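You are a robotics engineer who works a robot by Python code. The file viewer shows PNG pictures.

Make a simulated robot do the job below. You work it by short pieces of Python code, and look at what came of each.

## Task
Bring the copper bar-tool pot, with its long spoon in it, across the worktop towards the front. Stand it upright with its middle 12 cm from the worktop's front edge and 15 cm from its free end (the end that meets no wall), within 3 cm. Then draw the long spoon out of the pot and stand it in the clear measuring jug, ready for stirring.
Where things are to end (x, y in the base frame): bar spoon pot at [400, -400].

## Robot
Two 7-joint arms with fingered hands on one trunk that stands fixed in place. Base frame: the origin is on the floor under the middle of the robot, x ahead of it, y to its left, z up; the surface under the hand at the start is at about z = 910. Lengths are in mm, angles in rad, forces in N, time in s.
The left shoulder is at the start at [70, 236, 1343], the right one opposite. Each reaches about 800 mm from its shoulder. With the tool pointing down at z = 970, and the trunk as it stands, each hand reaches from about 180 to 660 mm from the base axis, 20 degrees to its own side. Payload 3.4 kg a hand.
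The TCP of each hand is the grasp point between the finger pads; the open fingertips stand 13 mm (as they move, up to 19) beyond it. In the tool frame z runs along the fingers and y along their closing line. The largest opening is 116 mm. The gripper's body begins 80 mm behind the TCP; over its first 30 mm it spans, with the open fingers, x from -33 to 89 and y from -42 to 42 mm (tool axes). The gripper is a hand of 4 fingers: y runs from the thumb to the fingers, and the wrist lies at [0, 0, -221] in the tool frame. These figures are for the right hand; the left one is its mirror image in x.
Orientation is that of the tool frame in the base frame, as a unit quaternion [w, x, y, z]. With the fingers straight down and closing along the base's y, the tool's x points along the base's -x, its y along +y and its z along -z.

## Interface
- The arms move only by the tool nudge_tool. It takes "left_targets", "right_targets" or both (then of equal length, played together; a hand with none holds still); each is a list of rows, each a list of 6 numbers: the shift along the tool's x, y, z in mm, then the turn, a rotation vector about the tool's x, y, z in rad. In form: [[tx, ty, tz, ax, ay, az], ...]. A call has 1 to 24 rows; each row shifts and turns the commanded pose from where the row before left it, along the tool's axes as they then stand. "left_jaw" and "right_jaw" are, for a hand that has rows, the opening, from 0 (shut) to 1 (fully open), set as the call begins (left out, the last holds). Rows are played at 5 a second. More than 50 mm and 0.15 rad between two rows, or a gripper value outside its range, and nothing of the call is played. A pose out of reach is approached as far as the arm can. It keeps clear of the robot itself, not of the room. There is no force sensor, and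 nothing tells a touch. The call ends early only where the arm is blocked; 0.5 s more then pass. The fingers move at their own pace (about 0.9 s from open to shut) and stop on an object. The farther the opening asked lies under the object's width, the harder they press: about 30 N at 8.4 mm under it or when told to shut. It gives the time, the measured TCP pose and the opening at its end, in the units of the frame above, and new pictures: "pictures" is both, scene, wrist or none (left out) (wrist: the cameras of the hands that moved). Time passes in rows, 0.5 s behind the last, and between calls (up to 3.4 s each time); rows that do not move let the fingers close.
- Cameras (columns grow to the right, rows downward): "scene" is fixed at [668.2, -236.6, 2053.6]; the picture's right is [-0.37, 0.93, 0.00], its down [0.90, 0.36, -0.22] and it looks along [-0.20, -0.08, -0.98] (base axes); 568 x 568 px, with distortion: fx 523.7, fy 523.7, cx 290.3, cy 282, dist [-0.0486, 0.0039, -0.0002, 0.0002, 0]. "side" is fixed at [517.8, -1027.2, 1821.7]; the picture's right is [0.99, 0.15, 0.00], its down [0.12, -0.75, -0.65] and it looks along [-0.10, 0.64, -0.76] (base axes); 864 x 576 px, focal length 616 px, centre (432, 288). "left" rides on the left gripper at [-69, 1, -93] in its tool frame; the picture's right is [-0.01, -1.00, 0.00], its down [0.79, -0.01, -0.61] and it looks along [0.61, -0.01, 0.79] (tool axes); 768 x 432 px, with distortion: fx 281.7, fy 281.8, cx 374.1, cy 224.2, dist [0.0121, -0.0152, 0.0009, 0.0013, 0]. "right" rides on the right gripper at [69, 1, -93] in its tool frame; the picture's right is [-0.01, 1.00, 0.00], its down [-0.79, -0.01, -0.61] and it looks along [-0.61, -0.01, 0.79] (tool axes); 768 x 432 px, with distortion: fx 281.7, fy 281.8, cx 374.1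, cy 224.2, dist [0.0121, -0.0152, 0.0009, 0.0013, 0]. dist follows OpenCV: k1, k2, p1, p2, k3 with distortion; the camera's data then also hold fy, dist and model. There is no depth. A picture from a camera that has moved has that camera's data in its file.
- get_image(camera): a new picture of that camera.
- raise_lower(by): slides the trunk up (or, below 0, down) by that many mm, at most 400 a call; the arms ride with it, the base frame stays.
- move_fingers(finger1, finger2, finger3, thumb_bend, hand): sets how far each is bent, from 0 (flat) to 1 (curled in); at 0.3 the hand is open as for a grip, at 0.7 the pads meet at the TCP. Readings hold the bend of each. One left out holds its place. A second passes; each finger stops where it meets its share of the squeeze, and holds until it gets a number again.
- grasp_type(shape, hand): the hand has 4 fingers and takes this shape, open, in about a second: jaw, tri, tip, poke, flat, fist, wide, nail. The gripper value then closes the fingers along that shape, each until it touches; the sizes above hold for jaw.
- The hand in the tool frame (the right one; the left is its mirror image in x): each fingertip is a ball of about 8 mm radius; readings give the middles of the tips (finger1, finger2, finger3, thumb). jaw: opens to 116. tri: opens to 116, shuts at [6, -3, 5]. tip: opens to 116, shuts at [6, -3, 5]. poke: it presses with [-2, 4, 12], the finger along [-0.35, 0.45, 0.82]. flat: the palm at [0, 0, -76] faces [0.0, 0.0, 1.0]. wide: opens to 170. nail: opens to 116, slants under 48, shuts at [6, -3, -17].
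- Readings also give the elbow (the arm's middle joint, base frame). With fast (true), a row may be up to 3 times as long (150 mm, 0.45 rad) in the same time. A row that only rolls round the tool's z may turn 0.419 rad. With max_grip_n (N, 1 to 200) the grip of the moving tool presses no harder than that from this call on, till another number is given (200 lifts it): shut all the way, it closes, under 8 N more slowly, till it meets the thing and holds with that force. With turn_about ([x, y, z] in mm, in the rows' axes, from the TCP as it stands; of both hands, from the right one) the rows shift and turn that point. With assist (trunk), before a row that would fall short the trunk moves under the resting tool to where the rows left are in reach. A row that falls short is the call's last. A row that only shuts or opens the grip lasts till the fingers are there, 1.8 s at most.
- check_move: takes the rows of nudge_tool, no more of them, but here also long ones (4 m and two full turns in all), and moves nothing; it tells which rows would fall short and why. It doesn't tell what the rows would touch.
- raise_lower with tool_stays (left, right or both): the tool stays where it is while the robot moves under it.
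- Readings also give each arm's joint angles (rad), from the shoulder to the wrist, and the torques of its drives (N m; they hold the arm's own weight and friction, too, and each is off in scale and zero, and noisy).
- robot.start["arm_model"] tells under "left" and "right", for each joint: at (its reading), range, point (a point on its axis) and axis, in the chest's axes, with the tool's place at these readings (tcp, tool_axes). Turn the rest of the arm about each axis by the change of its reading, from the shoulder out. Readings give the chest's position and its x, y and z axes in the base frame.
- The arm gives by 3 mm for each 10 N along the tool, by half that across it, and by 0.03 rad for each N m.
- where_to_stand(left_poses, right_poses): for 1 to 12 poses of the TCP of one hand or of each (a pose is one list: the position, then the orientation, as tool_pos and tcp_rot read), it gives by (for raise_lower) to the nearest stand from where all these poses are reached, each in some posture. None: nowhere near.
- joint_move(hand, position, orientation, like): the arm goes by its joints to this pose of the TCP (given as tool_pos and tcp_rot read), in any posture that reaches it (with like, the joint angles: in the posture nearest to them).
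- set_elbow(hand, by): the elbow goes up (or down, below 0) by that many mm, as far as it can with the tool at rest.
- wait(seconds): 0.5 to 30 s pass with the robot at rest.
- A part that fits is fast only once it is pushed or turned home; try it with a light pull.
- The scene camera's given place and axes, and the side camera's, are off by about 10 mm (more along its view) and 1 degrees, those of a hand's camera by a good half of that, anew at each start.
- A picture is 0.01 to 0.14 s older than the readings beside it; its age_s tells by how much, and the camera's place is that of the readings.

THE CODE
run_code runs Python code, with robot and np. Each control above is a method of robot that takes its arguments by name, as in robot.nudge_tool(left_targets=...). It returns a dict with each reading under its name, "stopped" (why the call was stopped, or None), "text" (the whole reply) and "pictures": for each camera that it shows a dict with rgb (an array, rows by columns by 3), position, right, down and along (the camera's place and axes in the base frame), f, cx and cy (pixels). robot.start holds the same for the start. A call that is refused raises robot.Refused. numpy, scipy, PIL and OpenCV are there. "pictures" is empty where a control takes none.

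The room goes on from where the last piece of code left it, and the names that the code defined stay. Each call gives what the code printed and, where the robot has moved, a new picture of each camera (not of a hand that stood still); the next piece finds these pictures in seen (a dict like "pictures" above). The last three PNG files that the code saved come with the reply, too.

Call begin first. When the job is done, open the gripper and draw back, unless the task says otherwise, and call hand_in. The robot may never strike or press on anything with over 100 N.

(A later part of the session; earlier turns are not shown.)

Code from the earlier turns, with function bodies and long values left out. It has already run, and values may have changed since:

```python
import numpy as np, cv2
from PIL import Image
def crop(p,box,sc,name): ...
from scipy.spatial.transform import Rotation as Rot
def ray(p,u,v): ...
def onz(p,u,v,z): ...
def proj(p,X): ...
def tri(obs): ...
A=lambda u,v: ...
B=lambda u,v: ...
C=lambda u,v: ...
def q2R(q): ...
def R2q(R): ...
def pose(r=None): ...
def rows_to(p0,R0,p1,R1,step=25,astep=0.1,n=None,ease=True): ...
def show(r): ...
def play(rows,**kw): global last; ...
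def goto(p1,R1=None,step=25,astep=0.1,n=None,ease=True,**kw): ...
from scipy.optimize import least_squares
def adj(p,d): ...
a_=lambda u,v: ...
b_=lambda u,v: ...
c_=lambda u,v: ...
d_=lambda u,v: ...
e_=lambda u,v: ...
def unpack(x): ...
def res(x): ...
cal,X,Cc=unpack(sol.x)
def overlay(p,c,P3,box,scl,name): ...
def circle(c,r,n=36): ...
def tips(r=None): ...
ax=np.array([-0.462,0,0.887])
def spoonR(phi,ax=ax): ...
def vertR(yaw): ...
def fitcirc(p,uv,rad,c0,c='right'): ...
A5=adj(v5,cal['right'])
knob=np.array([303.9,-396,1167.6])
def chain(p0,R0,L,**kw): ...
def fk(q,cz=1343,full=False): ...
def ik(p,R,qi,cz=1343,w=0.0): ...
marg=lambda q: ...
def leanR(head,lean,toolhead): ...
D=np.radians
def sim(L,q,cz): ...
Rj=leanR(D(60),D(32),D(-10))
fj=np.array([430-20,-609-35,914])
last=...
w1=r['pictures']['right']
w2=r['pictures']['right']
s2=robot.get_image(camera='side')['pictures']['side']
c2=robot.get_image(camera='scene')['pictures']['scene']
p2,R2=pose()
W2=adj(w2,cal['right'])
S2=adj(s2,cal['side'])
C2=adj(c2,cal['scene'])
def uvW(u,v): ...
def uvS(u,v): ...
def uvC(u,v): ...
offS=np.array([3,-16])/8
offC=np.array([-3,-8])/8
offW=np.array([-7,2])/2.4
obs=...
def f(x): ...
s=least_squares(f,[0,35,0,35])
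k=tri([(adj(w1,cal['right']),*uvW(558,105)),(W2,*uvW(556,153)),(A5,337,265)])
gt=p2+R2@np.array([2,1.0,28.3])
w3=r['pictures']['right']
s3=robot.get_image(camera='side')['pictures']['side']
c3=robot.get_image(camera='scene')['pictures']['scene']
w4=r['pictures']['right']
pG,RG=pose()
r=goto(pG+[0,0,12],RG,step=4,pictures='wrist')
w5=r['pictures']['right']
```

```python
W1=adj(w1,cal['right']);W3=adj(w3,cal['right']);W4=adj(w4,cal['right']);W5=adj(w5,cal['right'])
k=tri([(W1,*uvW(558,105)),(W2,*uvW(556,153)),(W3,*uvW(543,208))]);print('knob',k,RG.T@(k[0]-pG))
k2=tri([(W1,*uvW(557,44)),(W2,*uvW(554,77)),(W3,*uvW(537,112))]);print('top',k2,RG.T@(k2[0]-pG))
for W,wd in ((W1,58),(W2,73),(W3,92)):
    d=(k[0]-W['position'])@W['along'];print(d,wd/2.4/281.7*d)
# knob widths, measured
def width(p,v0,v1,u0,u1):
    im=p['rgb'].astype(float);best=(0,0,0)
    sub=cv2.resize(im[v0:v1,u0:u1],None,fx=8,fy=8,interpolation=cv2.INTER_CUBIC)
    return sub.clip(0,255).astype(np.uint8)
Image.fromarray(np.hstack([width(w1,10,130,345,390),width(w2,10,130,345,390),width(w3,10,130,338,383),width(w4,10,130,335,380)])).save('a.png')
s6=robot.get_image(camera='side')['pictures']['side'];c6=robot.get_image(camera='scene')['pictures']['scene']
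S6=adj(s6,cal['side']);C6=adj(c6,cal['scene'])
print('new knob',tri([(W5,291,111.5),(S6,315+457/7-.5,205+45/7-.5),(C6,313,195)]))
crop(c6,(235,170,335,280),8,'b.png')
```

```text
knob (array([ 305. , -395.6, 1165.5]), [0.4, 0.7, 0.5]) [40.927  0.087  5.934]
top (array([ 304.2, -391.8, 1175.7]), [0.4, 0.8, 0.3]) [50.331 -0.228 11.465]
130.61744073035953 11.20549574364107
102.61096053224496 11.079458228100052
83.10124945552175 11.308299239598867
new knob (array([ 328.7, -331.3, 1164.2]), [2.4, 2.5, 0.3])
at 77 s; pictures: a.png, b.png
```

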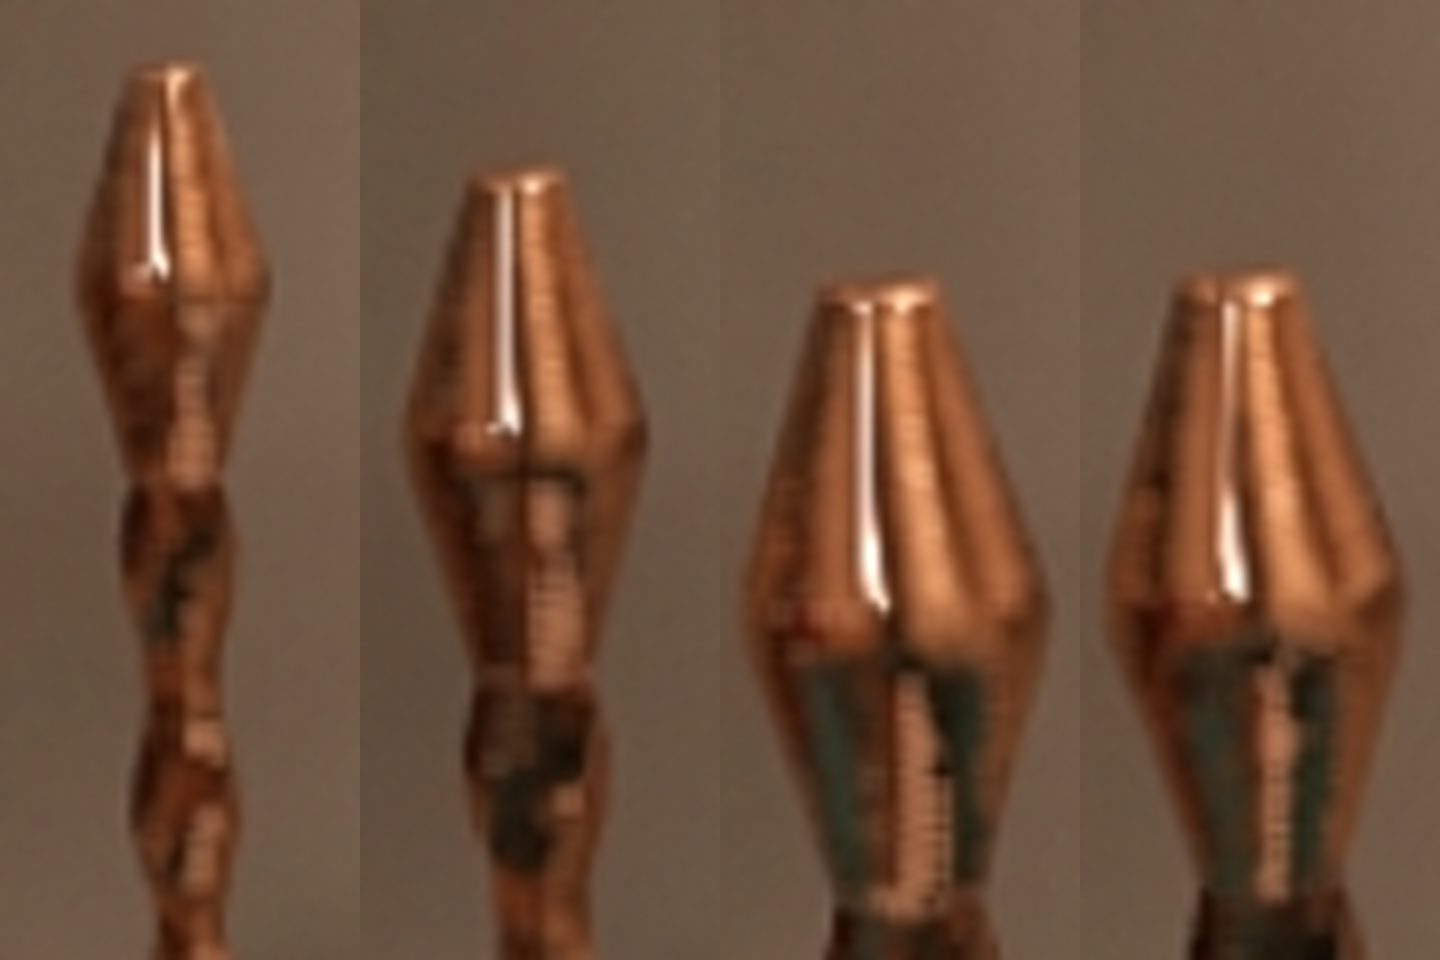

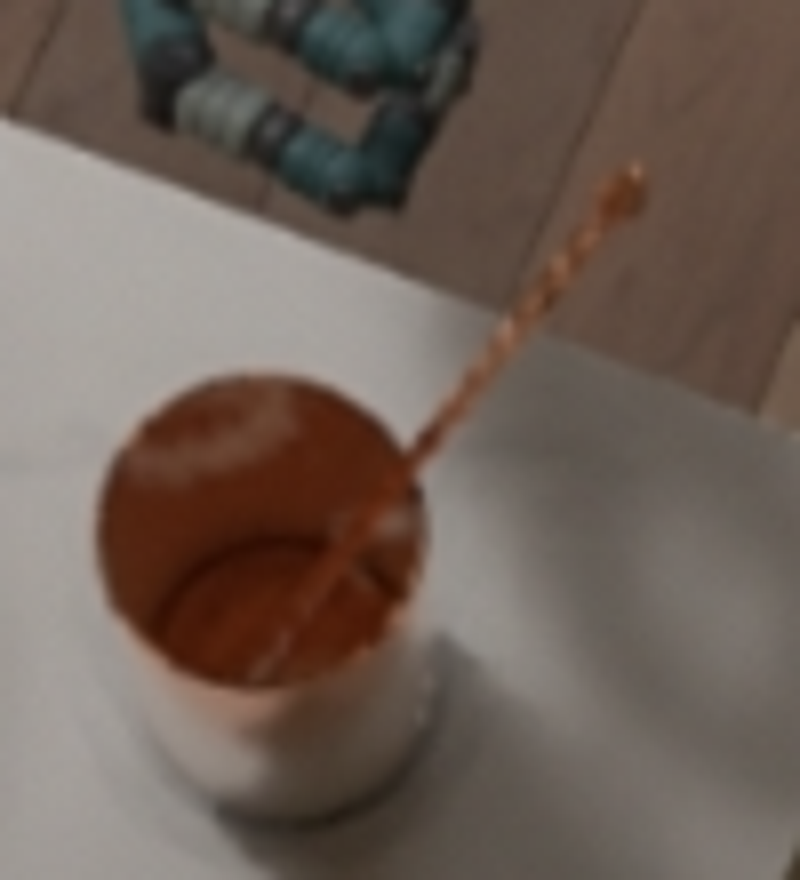

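```python
p,Rr=pose()
r=goto(p-60*Rr[:,2]+[0,0,60],Rr,step=20)
last=robot.grasp_type(shape='tri',hand='right');print(last['right_fingertips'],last['right_bend'],last['right_grip_width'])
ims=[]
for j in (0.5,0.25,0.12,0.05,0.0):
    last=robot.nudge_tool(right_targets=[[0]*6]*4,right_jaw=j,pictures='wrist');print(j,last['right_fingertips'],last['right_bend'],last['right_grip_width']);ims.append(last['pictures']['right']['rgb'][80:380,184:584])
Image.fromarray(np.vstack([np.hstack(ims[1:3]),np.hstack(ims[3:5])])).resize((1400,1050),Image.BICUBIC).save('a.png')
```

```text
t 78.5 stopped None pos [ 279.6 -440.1 1177.9] x [-0.461 -0.002  0.888] z [0.673 0.651 0.351] w 0.0 
  q [0.557, 1.854, -1.806, 1.695, 0.81, 1.792, 1.583] elbow [37.7, -506.4, 1384.7] chest [2.3, -2.2, 1342.7] 
  tq [1.19, 9.51, 1.87, -0.8, 0.29, 0.84, 0.07]
[[18.8, 62.1, 6.8], [-18.7, 59.6, 7.1], [-19.2, -61.8, 6.3], [19.1, -61.0, 7.4]] [0.32, 0.34, 0.33, 0.3] 115.4
0.5 [[19.3, 36.9, 4.1], [-18.6, 36.2, 3.6], [-19.3, -37.5, 4.1], [19.2, -37.2, 4.2]] [0.5, 0.5, 0.5, 0.49] 57.8
0.25 [[19.2, 22.5, 4.8], [-19.0, 22.2, 5.7], [-19.2, -22.8, 4.9], [18.5, -21.9, 4.8]] [0.6, 0.6, 0.6, 0.61] 27.1
0.12 [[18.8, 13.9, 5.3], [-18.8, 13.7, 4.6], [-19.3, -14.9, 3.7], [18.6, -14.9, 3.8]] [0.66, 0.66, 0.65, 0.65] 14.2
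0.05 [[19.3, 10.8, 4.9], [-18.5, 10.7, 3.7], [-18.8, -11.0, 3.9], [18.2, -11.2, 5.0]] [0.68, 0.68, 0.68, 0.68] 6.4
0.0 [[19.1, 6.3, 4.7], [-19.4, 4.6, 4.5], [-19.1, -5.7, 3.8], [18.5, -4.1, 4.0]] [0.71, 0.71, 0.71, 0.7] 0.1
at 87 s; pictures: scene, right, side, a.png
```

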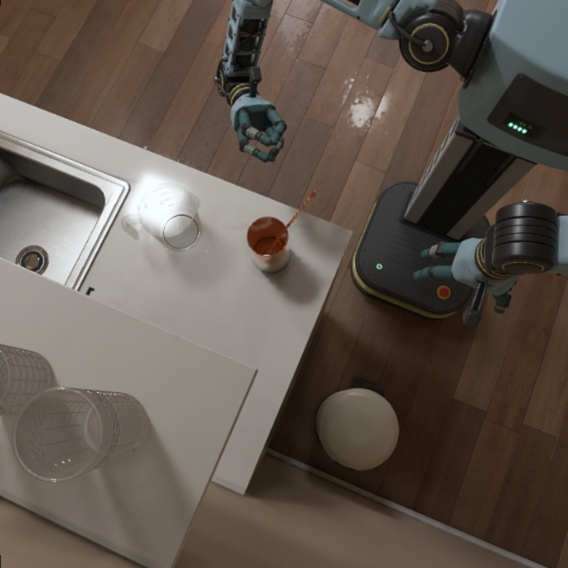

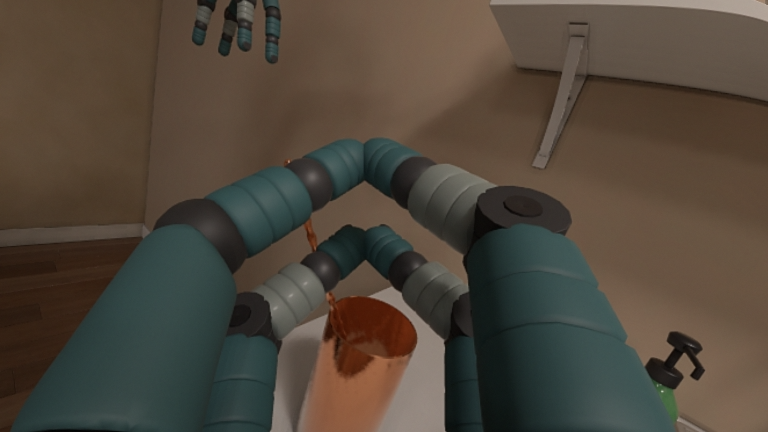

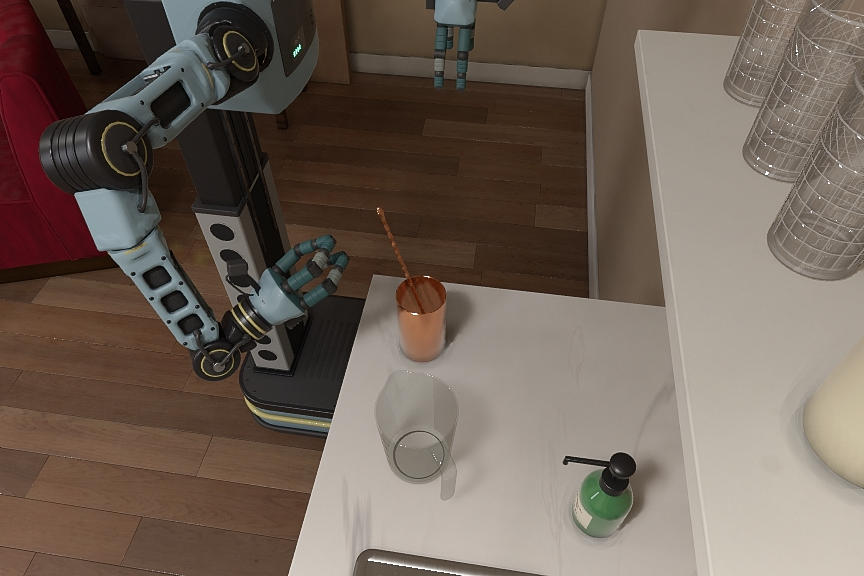

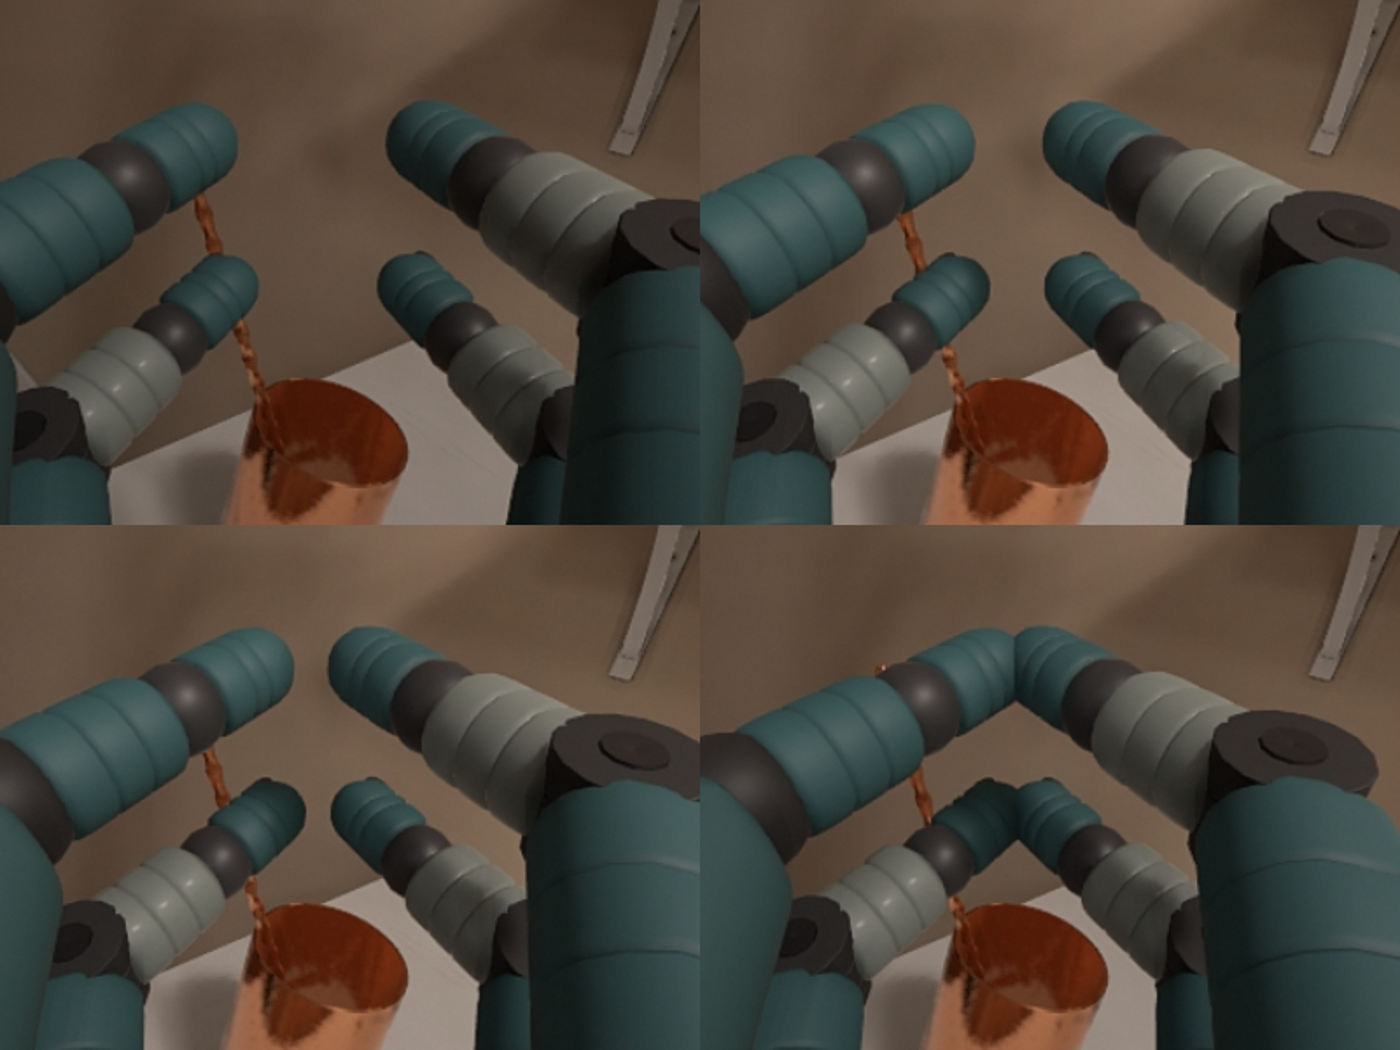

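```python
ims=[]
last=robot.grasp_type(shape='nail',hand='right');print(last['right_fingertips'],last['right_bend'],last['right_grip_width'])
for j in (0.35,0.15,0.05,0.0):
    last=robot.nudge_tool(right_targets=[[0]*6]*4,right_jaw=j,pictures='wrist');print(j,last['right_fingertips'],last['right_bend'],last['right_grip_width']);ims.append(last['pictures']['right']['rgb'][80:432,134:634])
Image.fromarray(np.vstack([np.hstack(ims[0:2]),np.hstack(ims[2:4])])).resize((1500,1056),Image.BICUBIC).save('a.png')
last=robot.grasp_type(shape='jaw',hand='right')
ims=[]
for b in (0.75,0.8,0.9,1.0):
    last=robot.move_fingers(finger1=b,finger2=b,hand='right');print(b,last['right_fingertips'],last['right_bend']);ims.append(robot.get_image(camera='right')['pictures']['right']['rgb'][80:432,134:634])
Image.fromarray(np.vstack([np.hstack(ims[0:2]),np.hstack(ims[2:4])])).resize((1500,1056),Image.BICUBIC).save('b.png')
```

```text
[[19.0, 60.8, 6.3], [-19.1, 63.2, 6.4], [-19.0, -60.5, 6.6], [18.8, -64.1, 5.0]] [0.33, 0.32, 0.33, 0.25] 116.2
0.35 [[19.1, 27.2, -15.4], [-19.2, 27.1, -16.5], [-18.9, -25.6, -15.4], [19.0, -26.3, -15.4]] [0.6, 0.6, 0.6, 0.48] 40.3
0.15 [[19.0, 16.5, -18.8], [-18.9, 16.0, -16.5], [-19.2, -16.0, -17.3], [19.1, -15.6, -16.8]] [0.7, 0.7, 0.7, 0.48] 16.6
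0.05 [[19.5, 11.7, -17.4], [-19.1, 11.0, -16.7], [-18.4, -10.8, -17.1], [19.1, -10.5, -17.0]] [0.73, 0.73, 0.73, 0.48] 5.8
0.0 [[18.7, 5.3, -18.2], [-19.7, 4.5, -18.1], [-19.2, -4.6, -17.8], [18.8, -5.5, -19.0]] [0.77, 0.77, 0.77, 0.55] 0.0
0.75 [[19.7, 35.9, 11.1], [-19.5, 36.3, 11.6], [-19.1, -65.3, 5.5], [19.4, -65.8, 4.8]] [0.49, 0.49, 0.3, 0.3]
0.8 [[18.7, 5.8, 6.1], [-19.2, 5.7, 5.6], [-19.1, -65.3, 5.5], [19.4, -65.8, 4.8]] [0.7, 0.7, 0.3, 0.3]
0.9 [[19.0, -6.2, -2.7], [-18.4, -7.6, -3.1], [-19.1, -65.3, 5.5], [19.4, -65.8, 4.8]] [0.79, 0.78, 0.3, 0.3]
1.0 [[18.8, -18.6, -17.8], [-18.6, -16.6, -16.0], [-19.1, -65.3, 5.5], [19.4, -65.8, 4.8]] [0.87, 0.86, 0.3, 0.3]
at 101 s; pictures: scene, right, side, a.png, b.png
```

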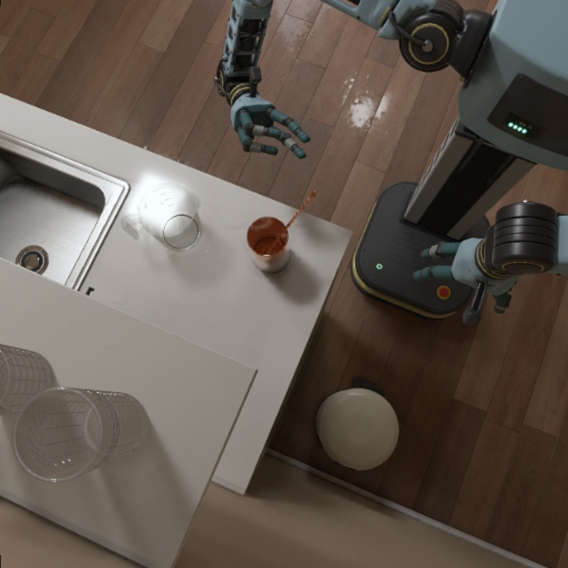

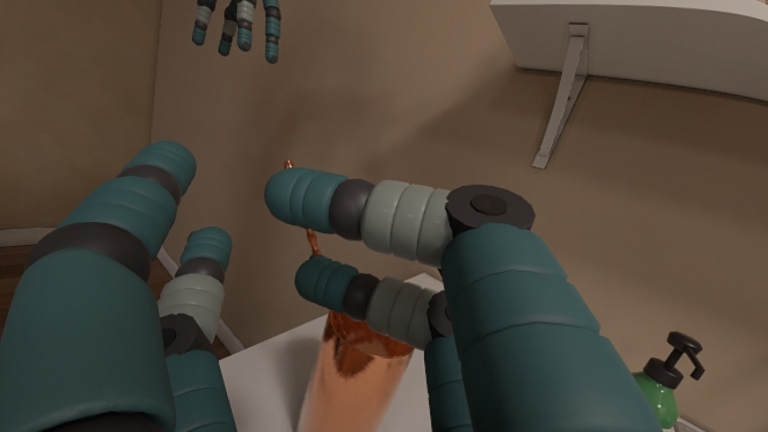

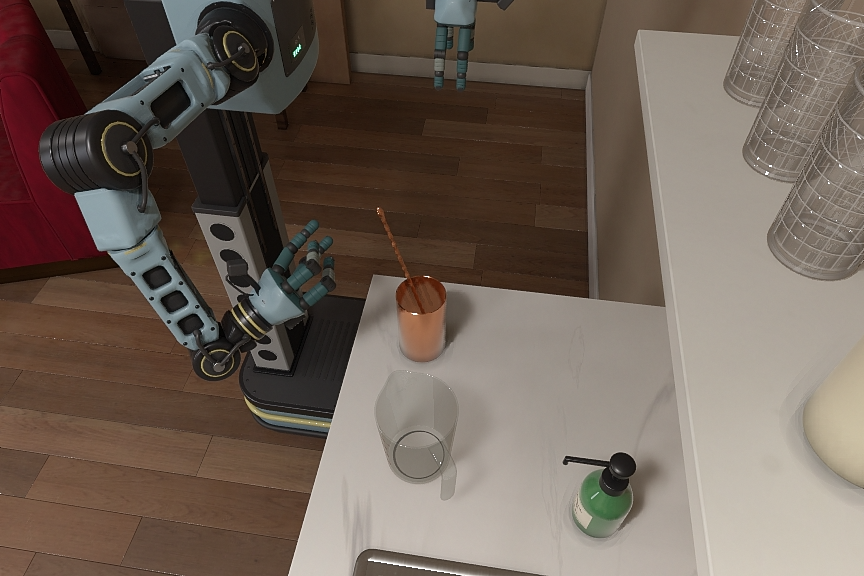

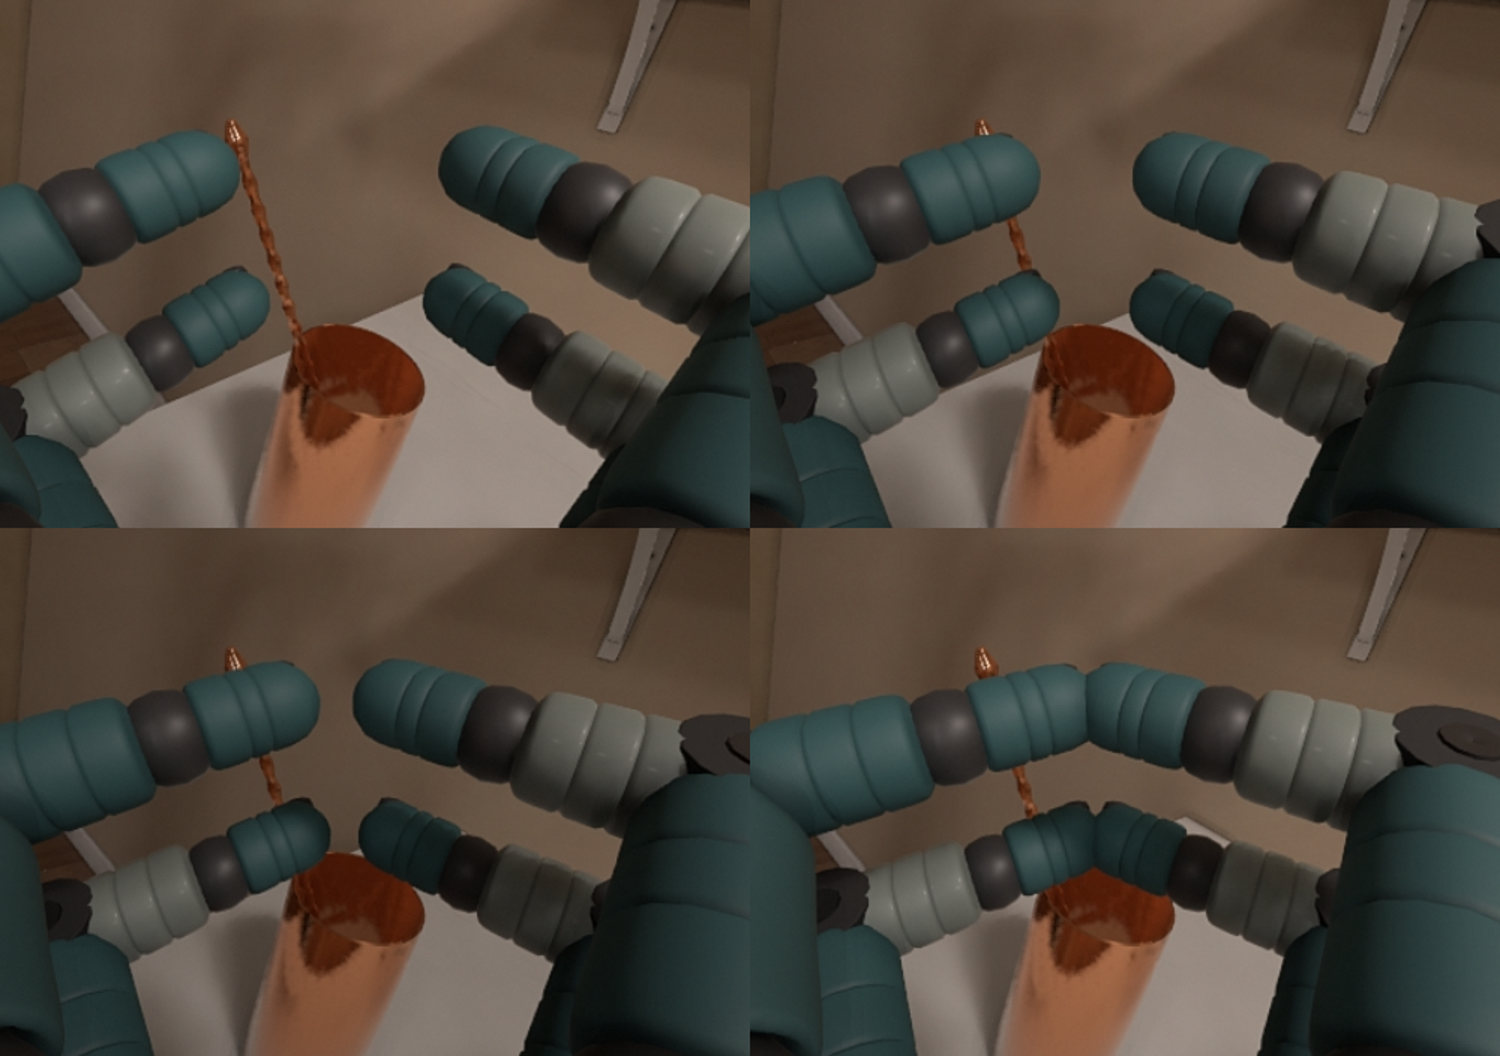

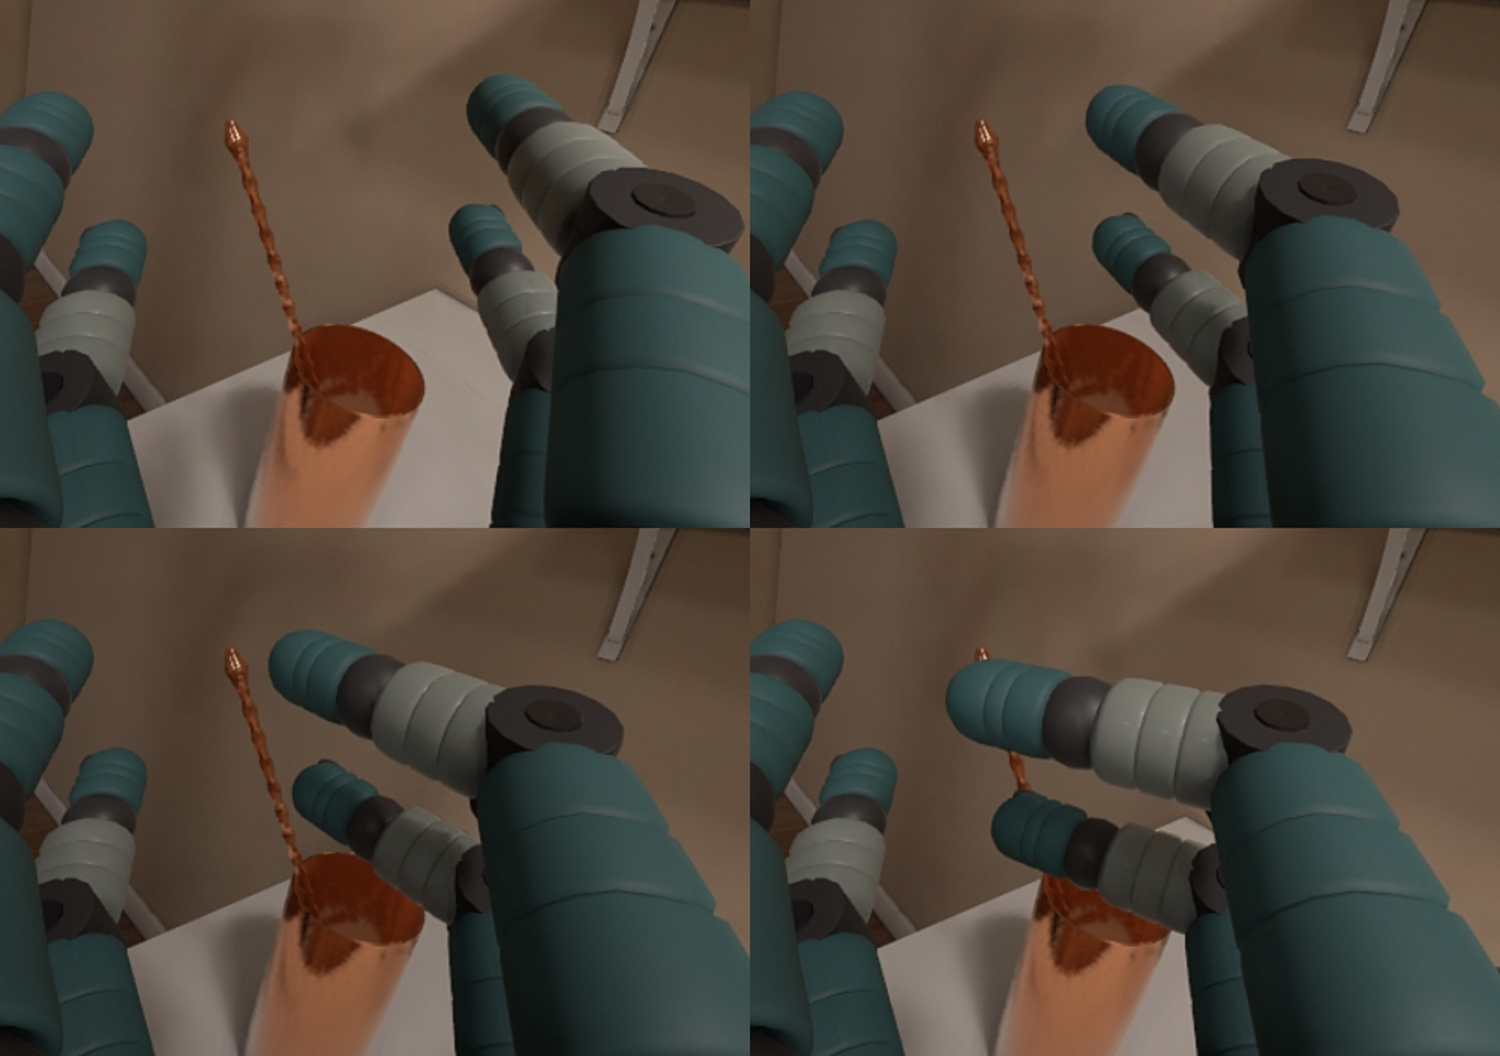

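```python
last=robot.grasp_type(shape='nail',hand='right')
r=play([[0]*6]*3,right_jaw=0.35,max_grip_n=12)
kn=np.array([328.7,-331.3,1165.]);hd=np.arctan2(kn[1]+396,kn[0]-400)
rimc=np.array([400+37.5*np.cos(hd),-396+37.5*np.sin(hd),1053]);a2=(kn-rimc)/np.linalg.norm(kn-rimc);print(np.degrees(hd),a2)
def axR(a,toolhead):
    z=np.array([np.cos(toolhead),np.sin(toolhead),0.]);z-=a*(z@a);z/=np.linalg.norm(z);return np.c_[a,np.cross(z,a),z]
Rn=axR(a2,D(33));gn=kn-45*a2;print(Rn)
p0,R0=pose()
L=[(gn-50*Rn[:,2],Rn),(gn+15*Rn[:,2],Rn),(np.array([410,-390,1175.]),vertR(D(33))),(np.array([410,-390,1335.]),vertR(D(33))),(np.array([445,-609,1335.]),vertR(D(0))),(np.array([445,-609,1175.]),vertR(D(0))),(fj+243*Rj[:,0],Rj)]
print(robot.check_move(right_targets=chain(p0,R0,L,n=2))['text'])
r=goto(gn-30*Rn[:,2]+25*Rn[:,1],Rn,step=15,astep=0.06,pictures='wrist');n1=r['pictures']['right']
r=goto(gn-30*Rn[:,2]-25*Rn[:,1],Rn,step=15,pictures='wrist');n2=r['pictures']['right']
r=goto(gn-30*Rn[:,2],Rn,step=15,pictures='wrist');n3=r['pictures']['right']
crop(n1,(184,0,584,400),2.5,'a.png');crop(n2,(184,0,584,400),2.5,'b.png');crop(n3,(184,0,584,400),2.5,'c.png')
```

```text
t 104.2 stopped None pos [ 279.5 -440.4 1177.9] x [-0.462 -0.004  0.887] z [0.673 0.65  0.353] w 40.8 
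  q [0.557, 1.852, -1.806, 1.693, 0.81, 1.794, 1.583] elbow [38.9, -506.6, 1381.8] chest [2.2, -2.2, 1342.7] 
  tq [1.17, 10.06, 2.15, -0.74, 0.25, 0.72, 0.05]
137.77835074300506 [-0.344  0.312  0.885]
[[-0.344  0.486  0.804]
 [ 0.312 -0.748  0.586]
 [ 0.885  0.453  0.106]]
every row is in reach
right fingertips at the last pose, as now bent (base frame): [[460.0, -542.0, 1151.0], [451.0, -558.0, 1119.0], [460.0, -513.0, 1092.0], [470.0, -496.0, 1124.0]]
t 106.7 stopped None pos [ 333.3 -379.2 1132.2] x [-0.345  0.303  0.888] z [0.804 0.584 0.112] w 40.7 
  q [0.628, 1.888, -1.798, 1.967, 0.874, 1.293, 1.278] elbow [30.2, -503.4, 1388.8] chest [1.4, -3.4, 1344.3] 
  tq [1.95, 8.91, 2.78, 0.74, 0.13, 0.77, 0.08]
t 108.2 stopped None pos [ 308.5 -344.1 1111.5] x [-0.342  0.319  0.884] z [0.805 0.585 0.101] w 40.7 
  q [0.592, 1.843, -1.88, 2.04, 0.892, 1.3, 1.1] elbow [34.8, -507.0, 1377.6] chest [1.3, -3.2, 1344.3] 
  tq [0.55, 7.86, 1.91, 1.14, -0.07, 0.78, 0.05]
t 110.1 stopped None pos [ 318.7 -364.4 1119.6] x [-0.345  0.311  0.886] z [0.803 0.587 0.106] w 40.7 
  q [0.6, 1.868, -1.833, 1.997, 0.881, 1.304, 1.194] elbow [34.7, -505.6, 1385.7] chest [1.3, -3.2, 1344.3] 
  tq [1.01, 8.07, 1.88, 0.58, 0.06, 0.9, 0.04]
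at 110 s; pictures: scene, right, side, a.png, b.png, c.png
```

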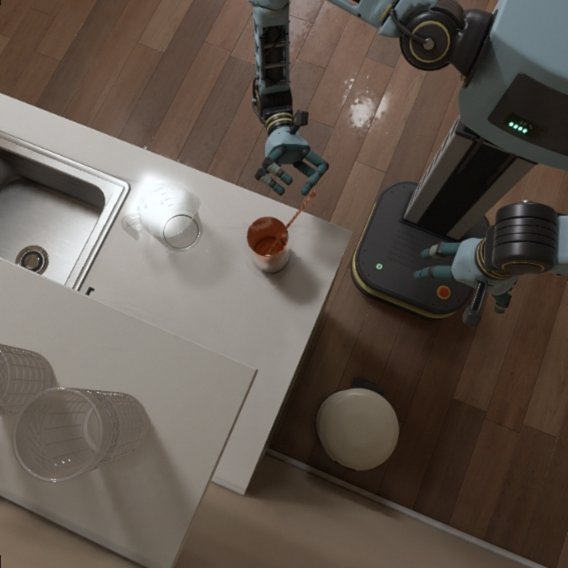

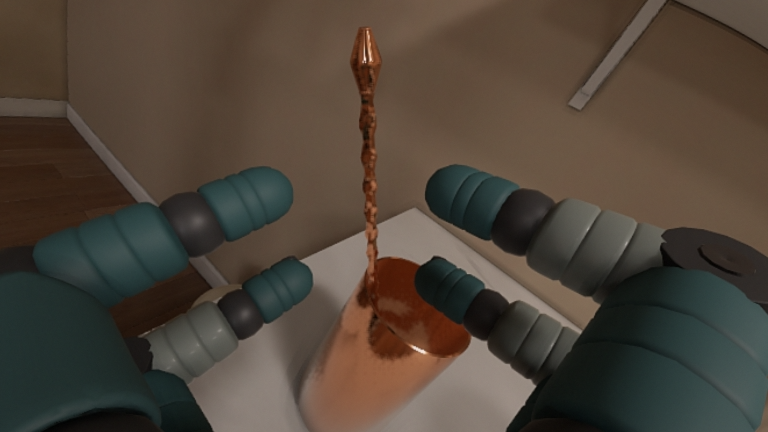

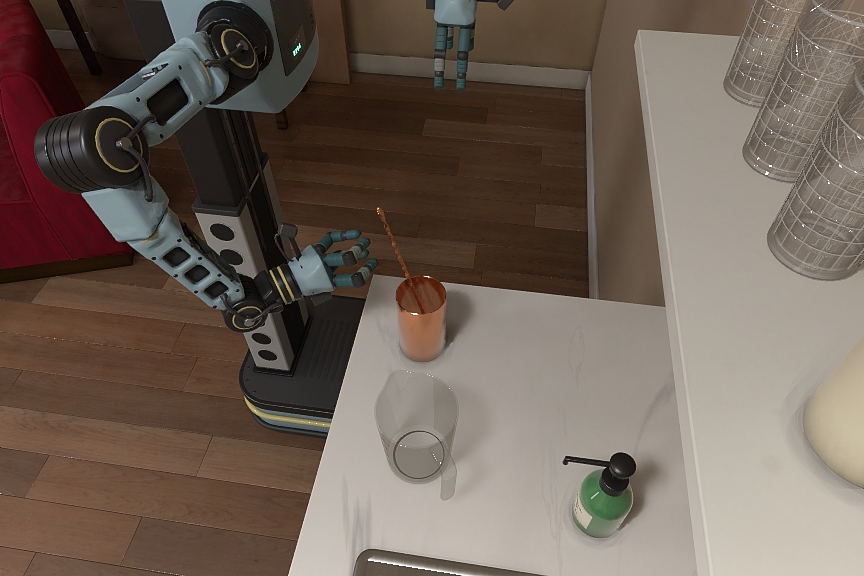

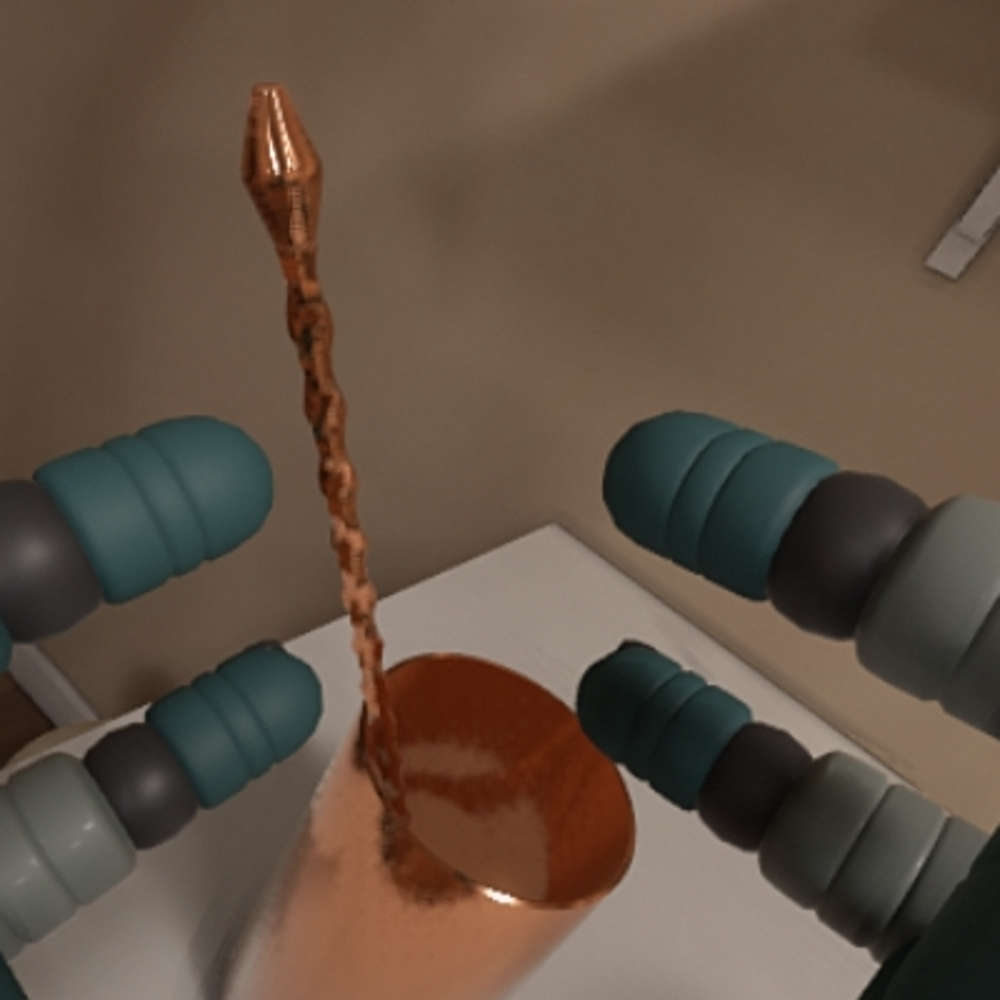

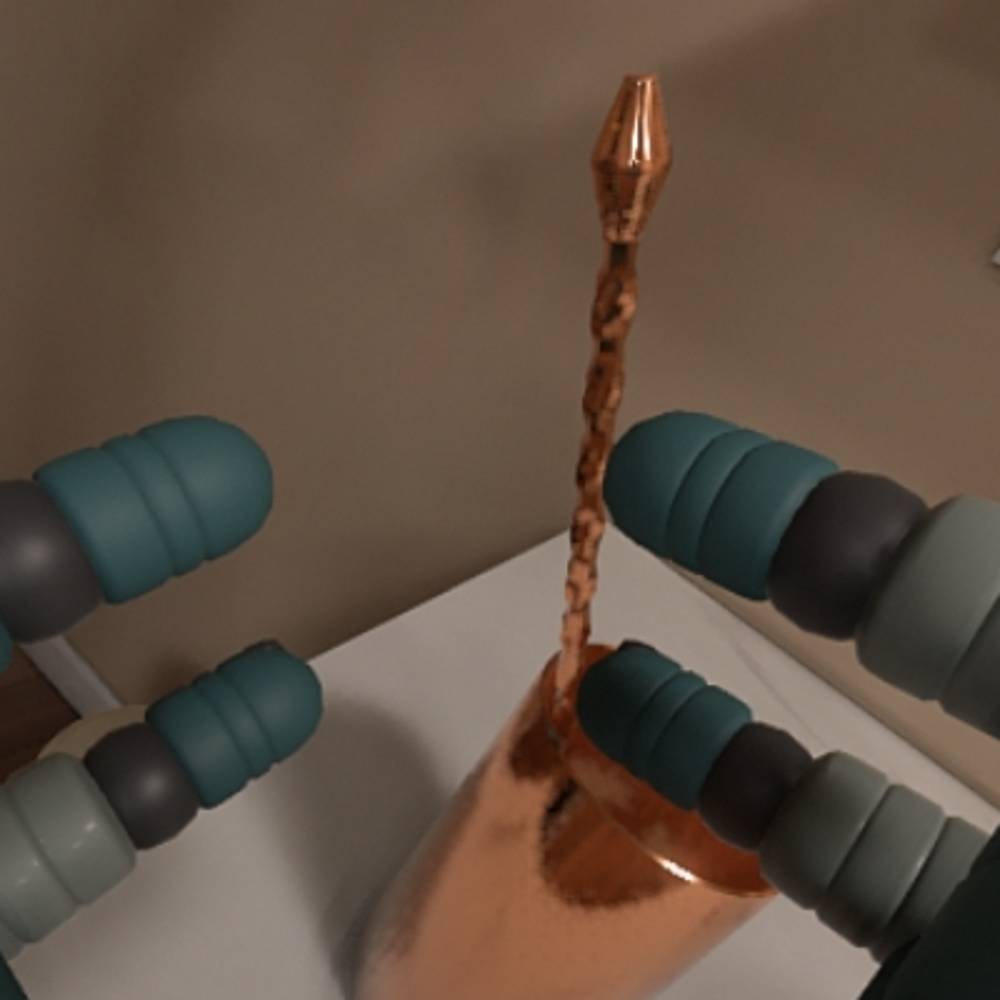

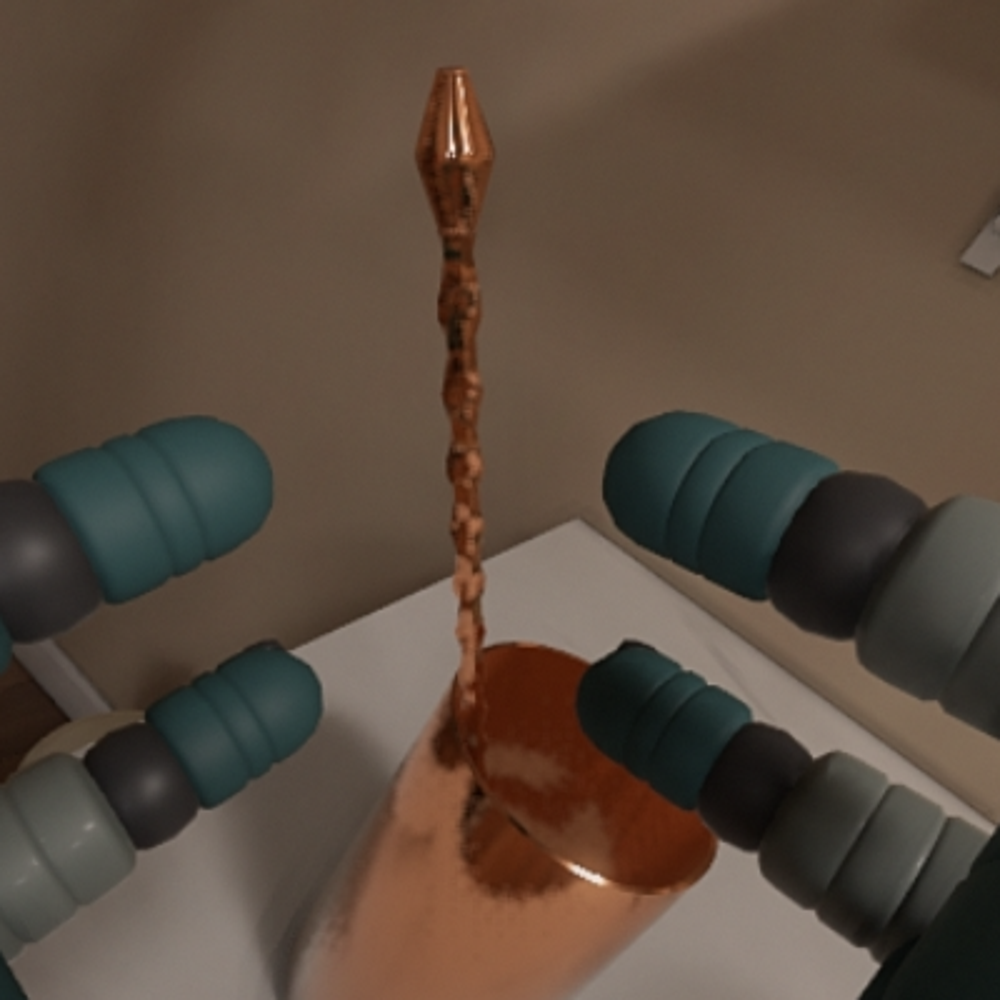

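```python
N1,N2,N3=[adj(n,cal['right']) for n in (n1,n2,n3)]
uN=lambda u,v:np.array([184+u/2.5-.5,v/2.5-.5])
p3,R3=pose()
k=tri([(N1,*uN(281,169)),(N2,*uN(632,162)),(N3,*uN(455,156))]);print('knob',k,R3.T@(k[0]-p3))
for W,wd in ((N3,79),):
    d=(k[0]-W['position'])@W['along'];print(d,wd/2.5/281.7*d)
def centre(p,v0,v1,ug,slope,hw=12):
    im=p['rgb'].astype(float);red=(im[...,0]-im[...,2])/(im.sum(2)+1);out=[]
    for v in range(v0,v1):
        u=int(round(ug+slope*(v-v0)));seg=red[v,u-hw:u+hw+1];bg=np.median(np.r_[seg[:3],seg[-3:]]);m=(np.abs(seg-bg)>0.04)
        idx=np.where(m)[0]
        if len(idx)>3: out.append(((idx[0]+idx[-1])/2+u-hw,v))
    return np.array(out)
obs=[(N1,uN(*a)) for a in [(281,169),(310,320),(338,480),(359,600),(373,690)]]+[(N2,uN(*a)) for a in [(632,162),(614,305),(601,390),(581,585),(570,680)]]+[(N3,uN(*a)) for a in [(455,156),(460,300),(465,465),(469,585),(470,690)]]
def f(x):
    a=p3+R3@np.array([19,x[0],x[1]]);b=p3+R3@np.array([-19,x[2],x[3]]);d=(a-b)/np.linalg.norm(a-b);o_=[]
    for q,uv in obs:
        o,rr=ray(q,*uv);n=np.cross(rr,d);o_.append((a-o)@n/np.linalg.norm(n))
    return o_
s=least_squares(f,[0,30,0,30]);print(s.x,s.fun);ln=s.x
print(last['right_fingertips'])
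for t in tips(): 
    uv=proj(N3,t)[0];print((uv+.5-[184,0])*2.5,8*281.7*2.5/((t-N3['position'])@N3['along']))
print('cam in tool',R3.T@(N3['position']-p3),R3.T@N3['along'],R3.T@N3['right'])
```

```text
knob (array([ 327.3, -334.5, 1163.5]), [0.5, 0.6, 1.1]) [45.219  1.672 29.114]
98.4577196804564 11.044600432738454
[ 1.593 31.162  1.516 32.587] [ 0.687  0.3    0.262  0.22   0.581  0.171  0.316  0.811  0.333  0.331 -0.773 -0.88  -0.888 -0.962 -0.418]
[[19.6, 26.1, -15.8], [-19.1, 25.5, -15.4], [-18.7, -26.5, -14.8], [18.7, -27.2, -15.1]]
[661.992 473.018] 71.97793028183514
[618.957 702.873] 55.049007279365384
[263.255 699.29 ] 54.424927628139685
[190.041 481.569] 70.12018623510538
cam in tool [ 60.208   6.87  -83.832] [-0.614 -0.018  0.789] [-0.017  1.     0.01 ]
at 110 s; pictures: none, as the robot has not moved
```

```python
Rn2=R3@Rot.from_rotvec([0,0.018,0]).as_matrix()
tgt=p3+R3@np.array([2,0.8,46.3])
r=goto(tgt,Rn2,step=8)
r=play([[0]*6]*2,right_jaw=0.13,pictures='wrist');n4=r['pictures']['right'];p4,R4=pose()
print(R3.T@(p4-p3),r['right_fingertips'],'knob',R4.T@(k[0]-p4))
overlay(n4,'right',tips()+[k[0]],(184,0,584,400),2.5,'a.png')
crop(robot.get_image(camera='side')['pictures']['side'],(335,195,455,315),8,'b.png');crop(robot.get_image(camera='scene')['pictures']['scene'],(245,155,345,265),8,'c.png')
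```

```text
t 112.2 stopped None pos [ 356.2 -337.1 1126.7] x [-0.363  0.3    0.882] z [0.794 0.595 0.124] w 40.7 
  q [0.639, 1.808, -1.759, 2.039, 0.93, 1.183, 1.176] elbow [45.0, -510.7, 1371.5] chest [1.4, -3.1, 1344.3] 
  tq [2.45, 7.4, 2.95, 1.13, 0.09, 0.75, 0.07]
t 113.6 stopped None pos [ 356.3 -337.1 1126.7] x [-0.363  0.3    0.882] z [0.794 0.595 0.124] w 14.2 
  q [0.639, 1.808, -1.759, 2.039, 0.93, 1.183, 1.176] elbow [45.0, -510.7, 1371.5] chest [1.4, -3.2, 1344.3] 
  tq [2.26, 7.73, 2.58, 1.17, 0.06, 0.84, 0.05]
[ 1.822  1.082 46.957] [[18.4, 16.0, -16.5], [-18.6, 15.0, -16.9], [-18.9, -15.2, -16.9], [19.4, -15.2, -16.5]] knob [ 43.768   0.608 -16.913]
at 114 s; pictures: scene, right, side, a.png, b.png, c.png
```

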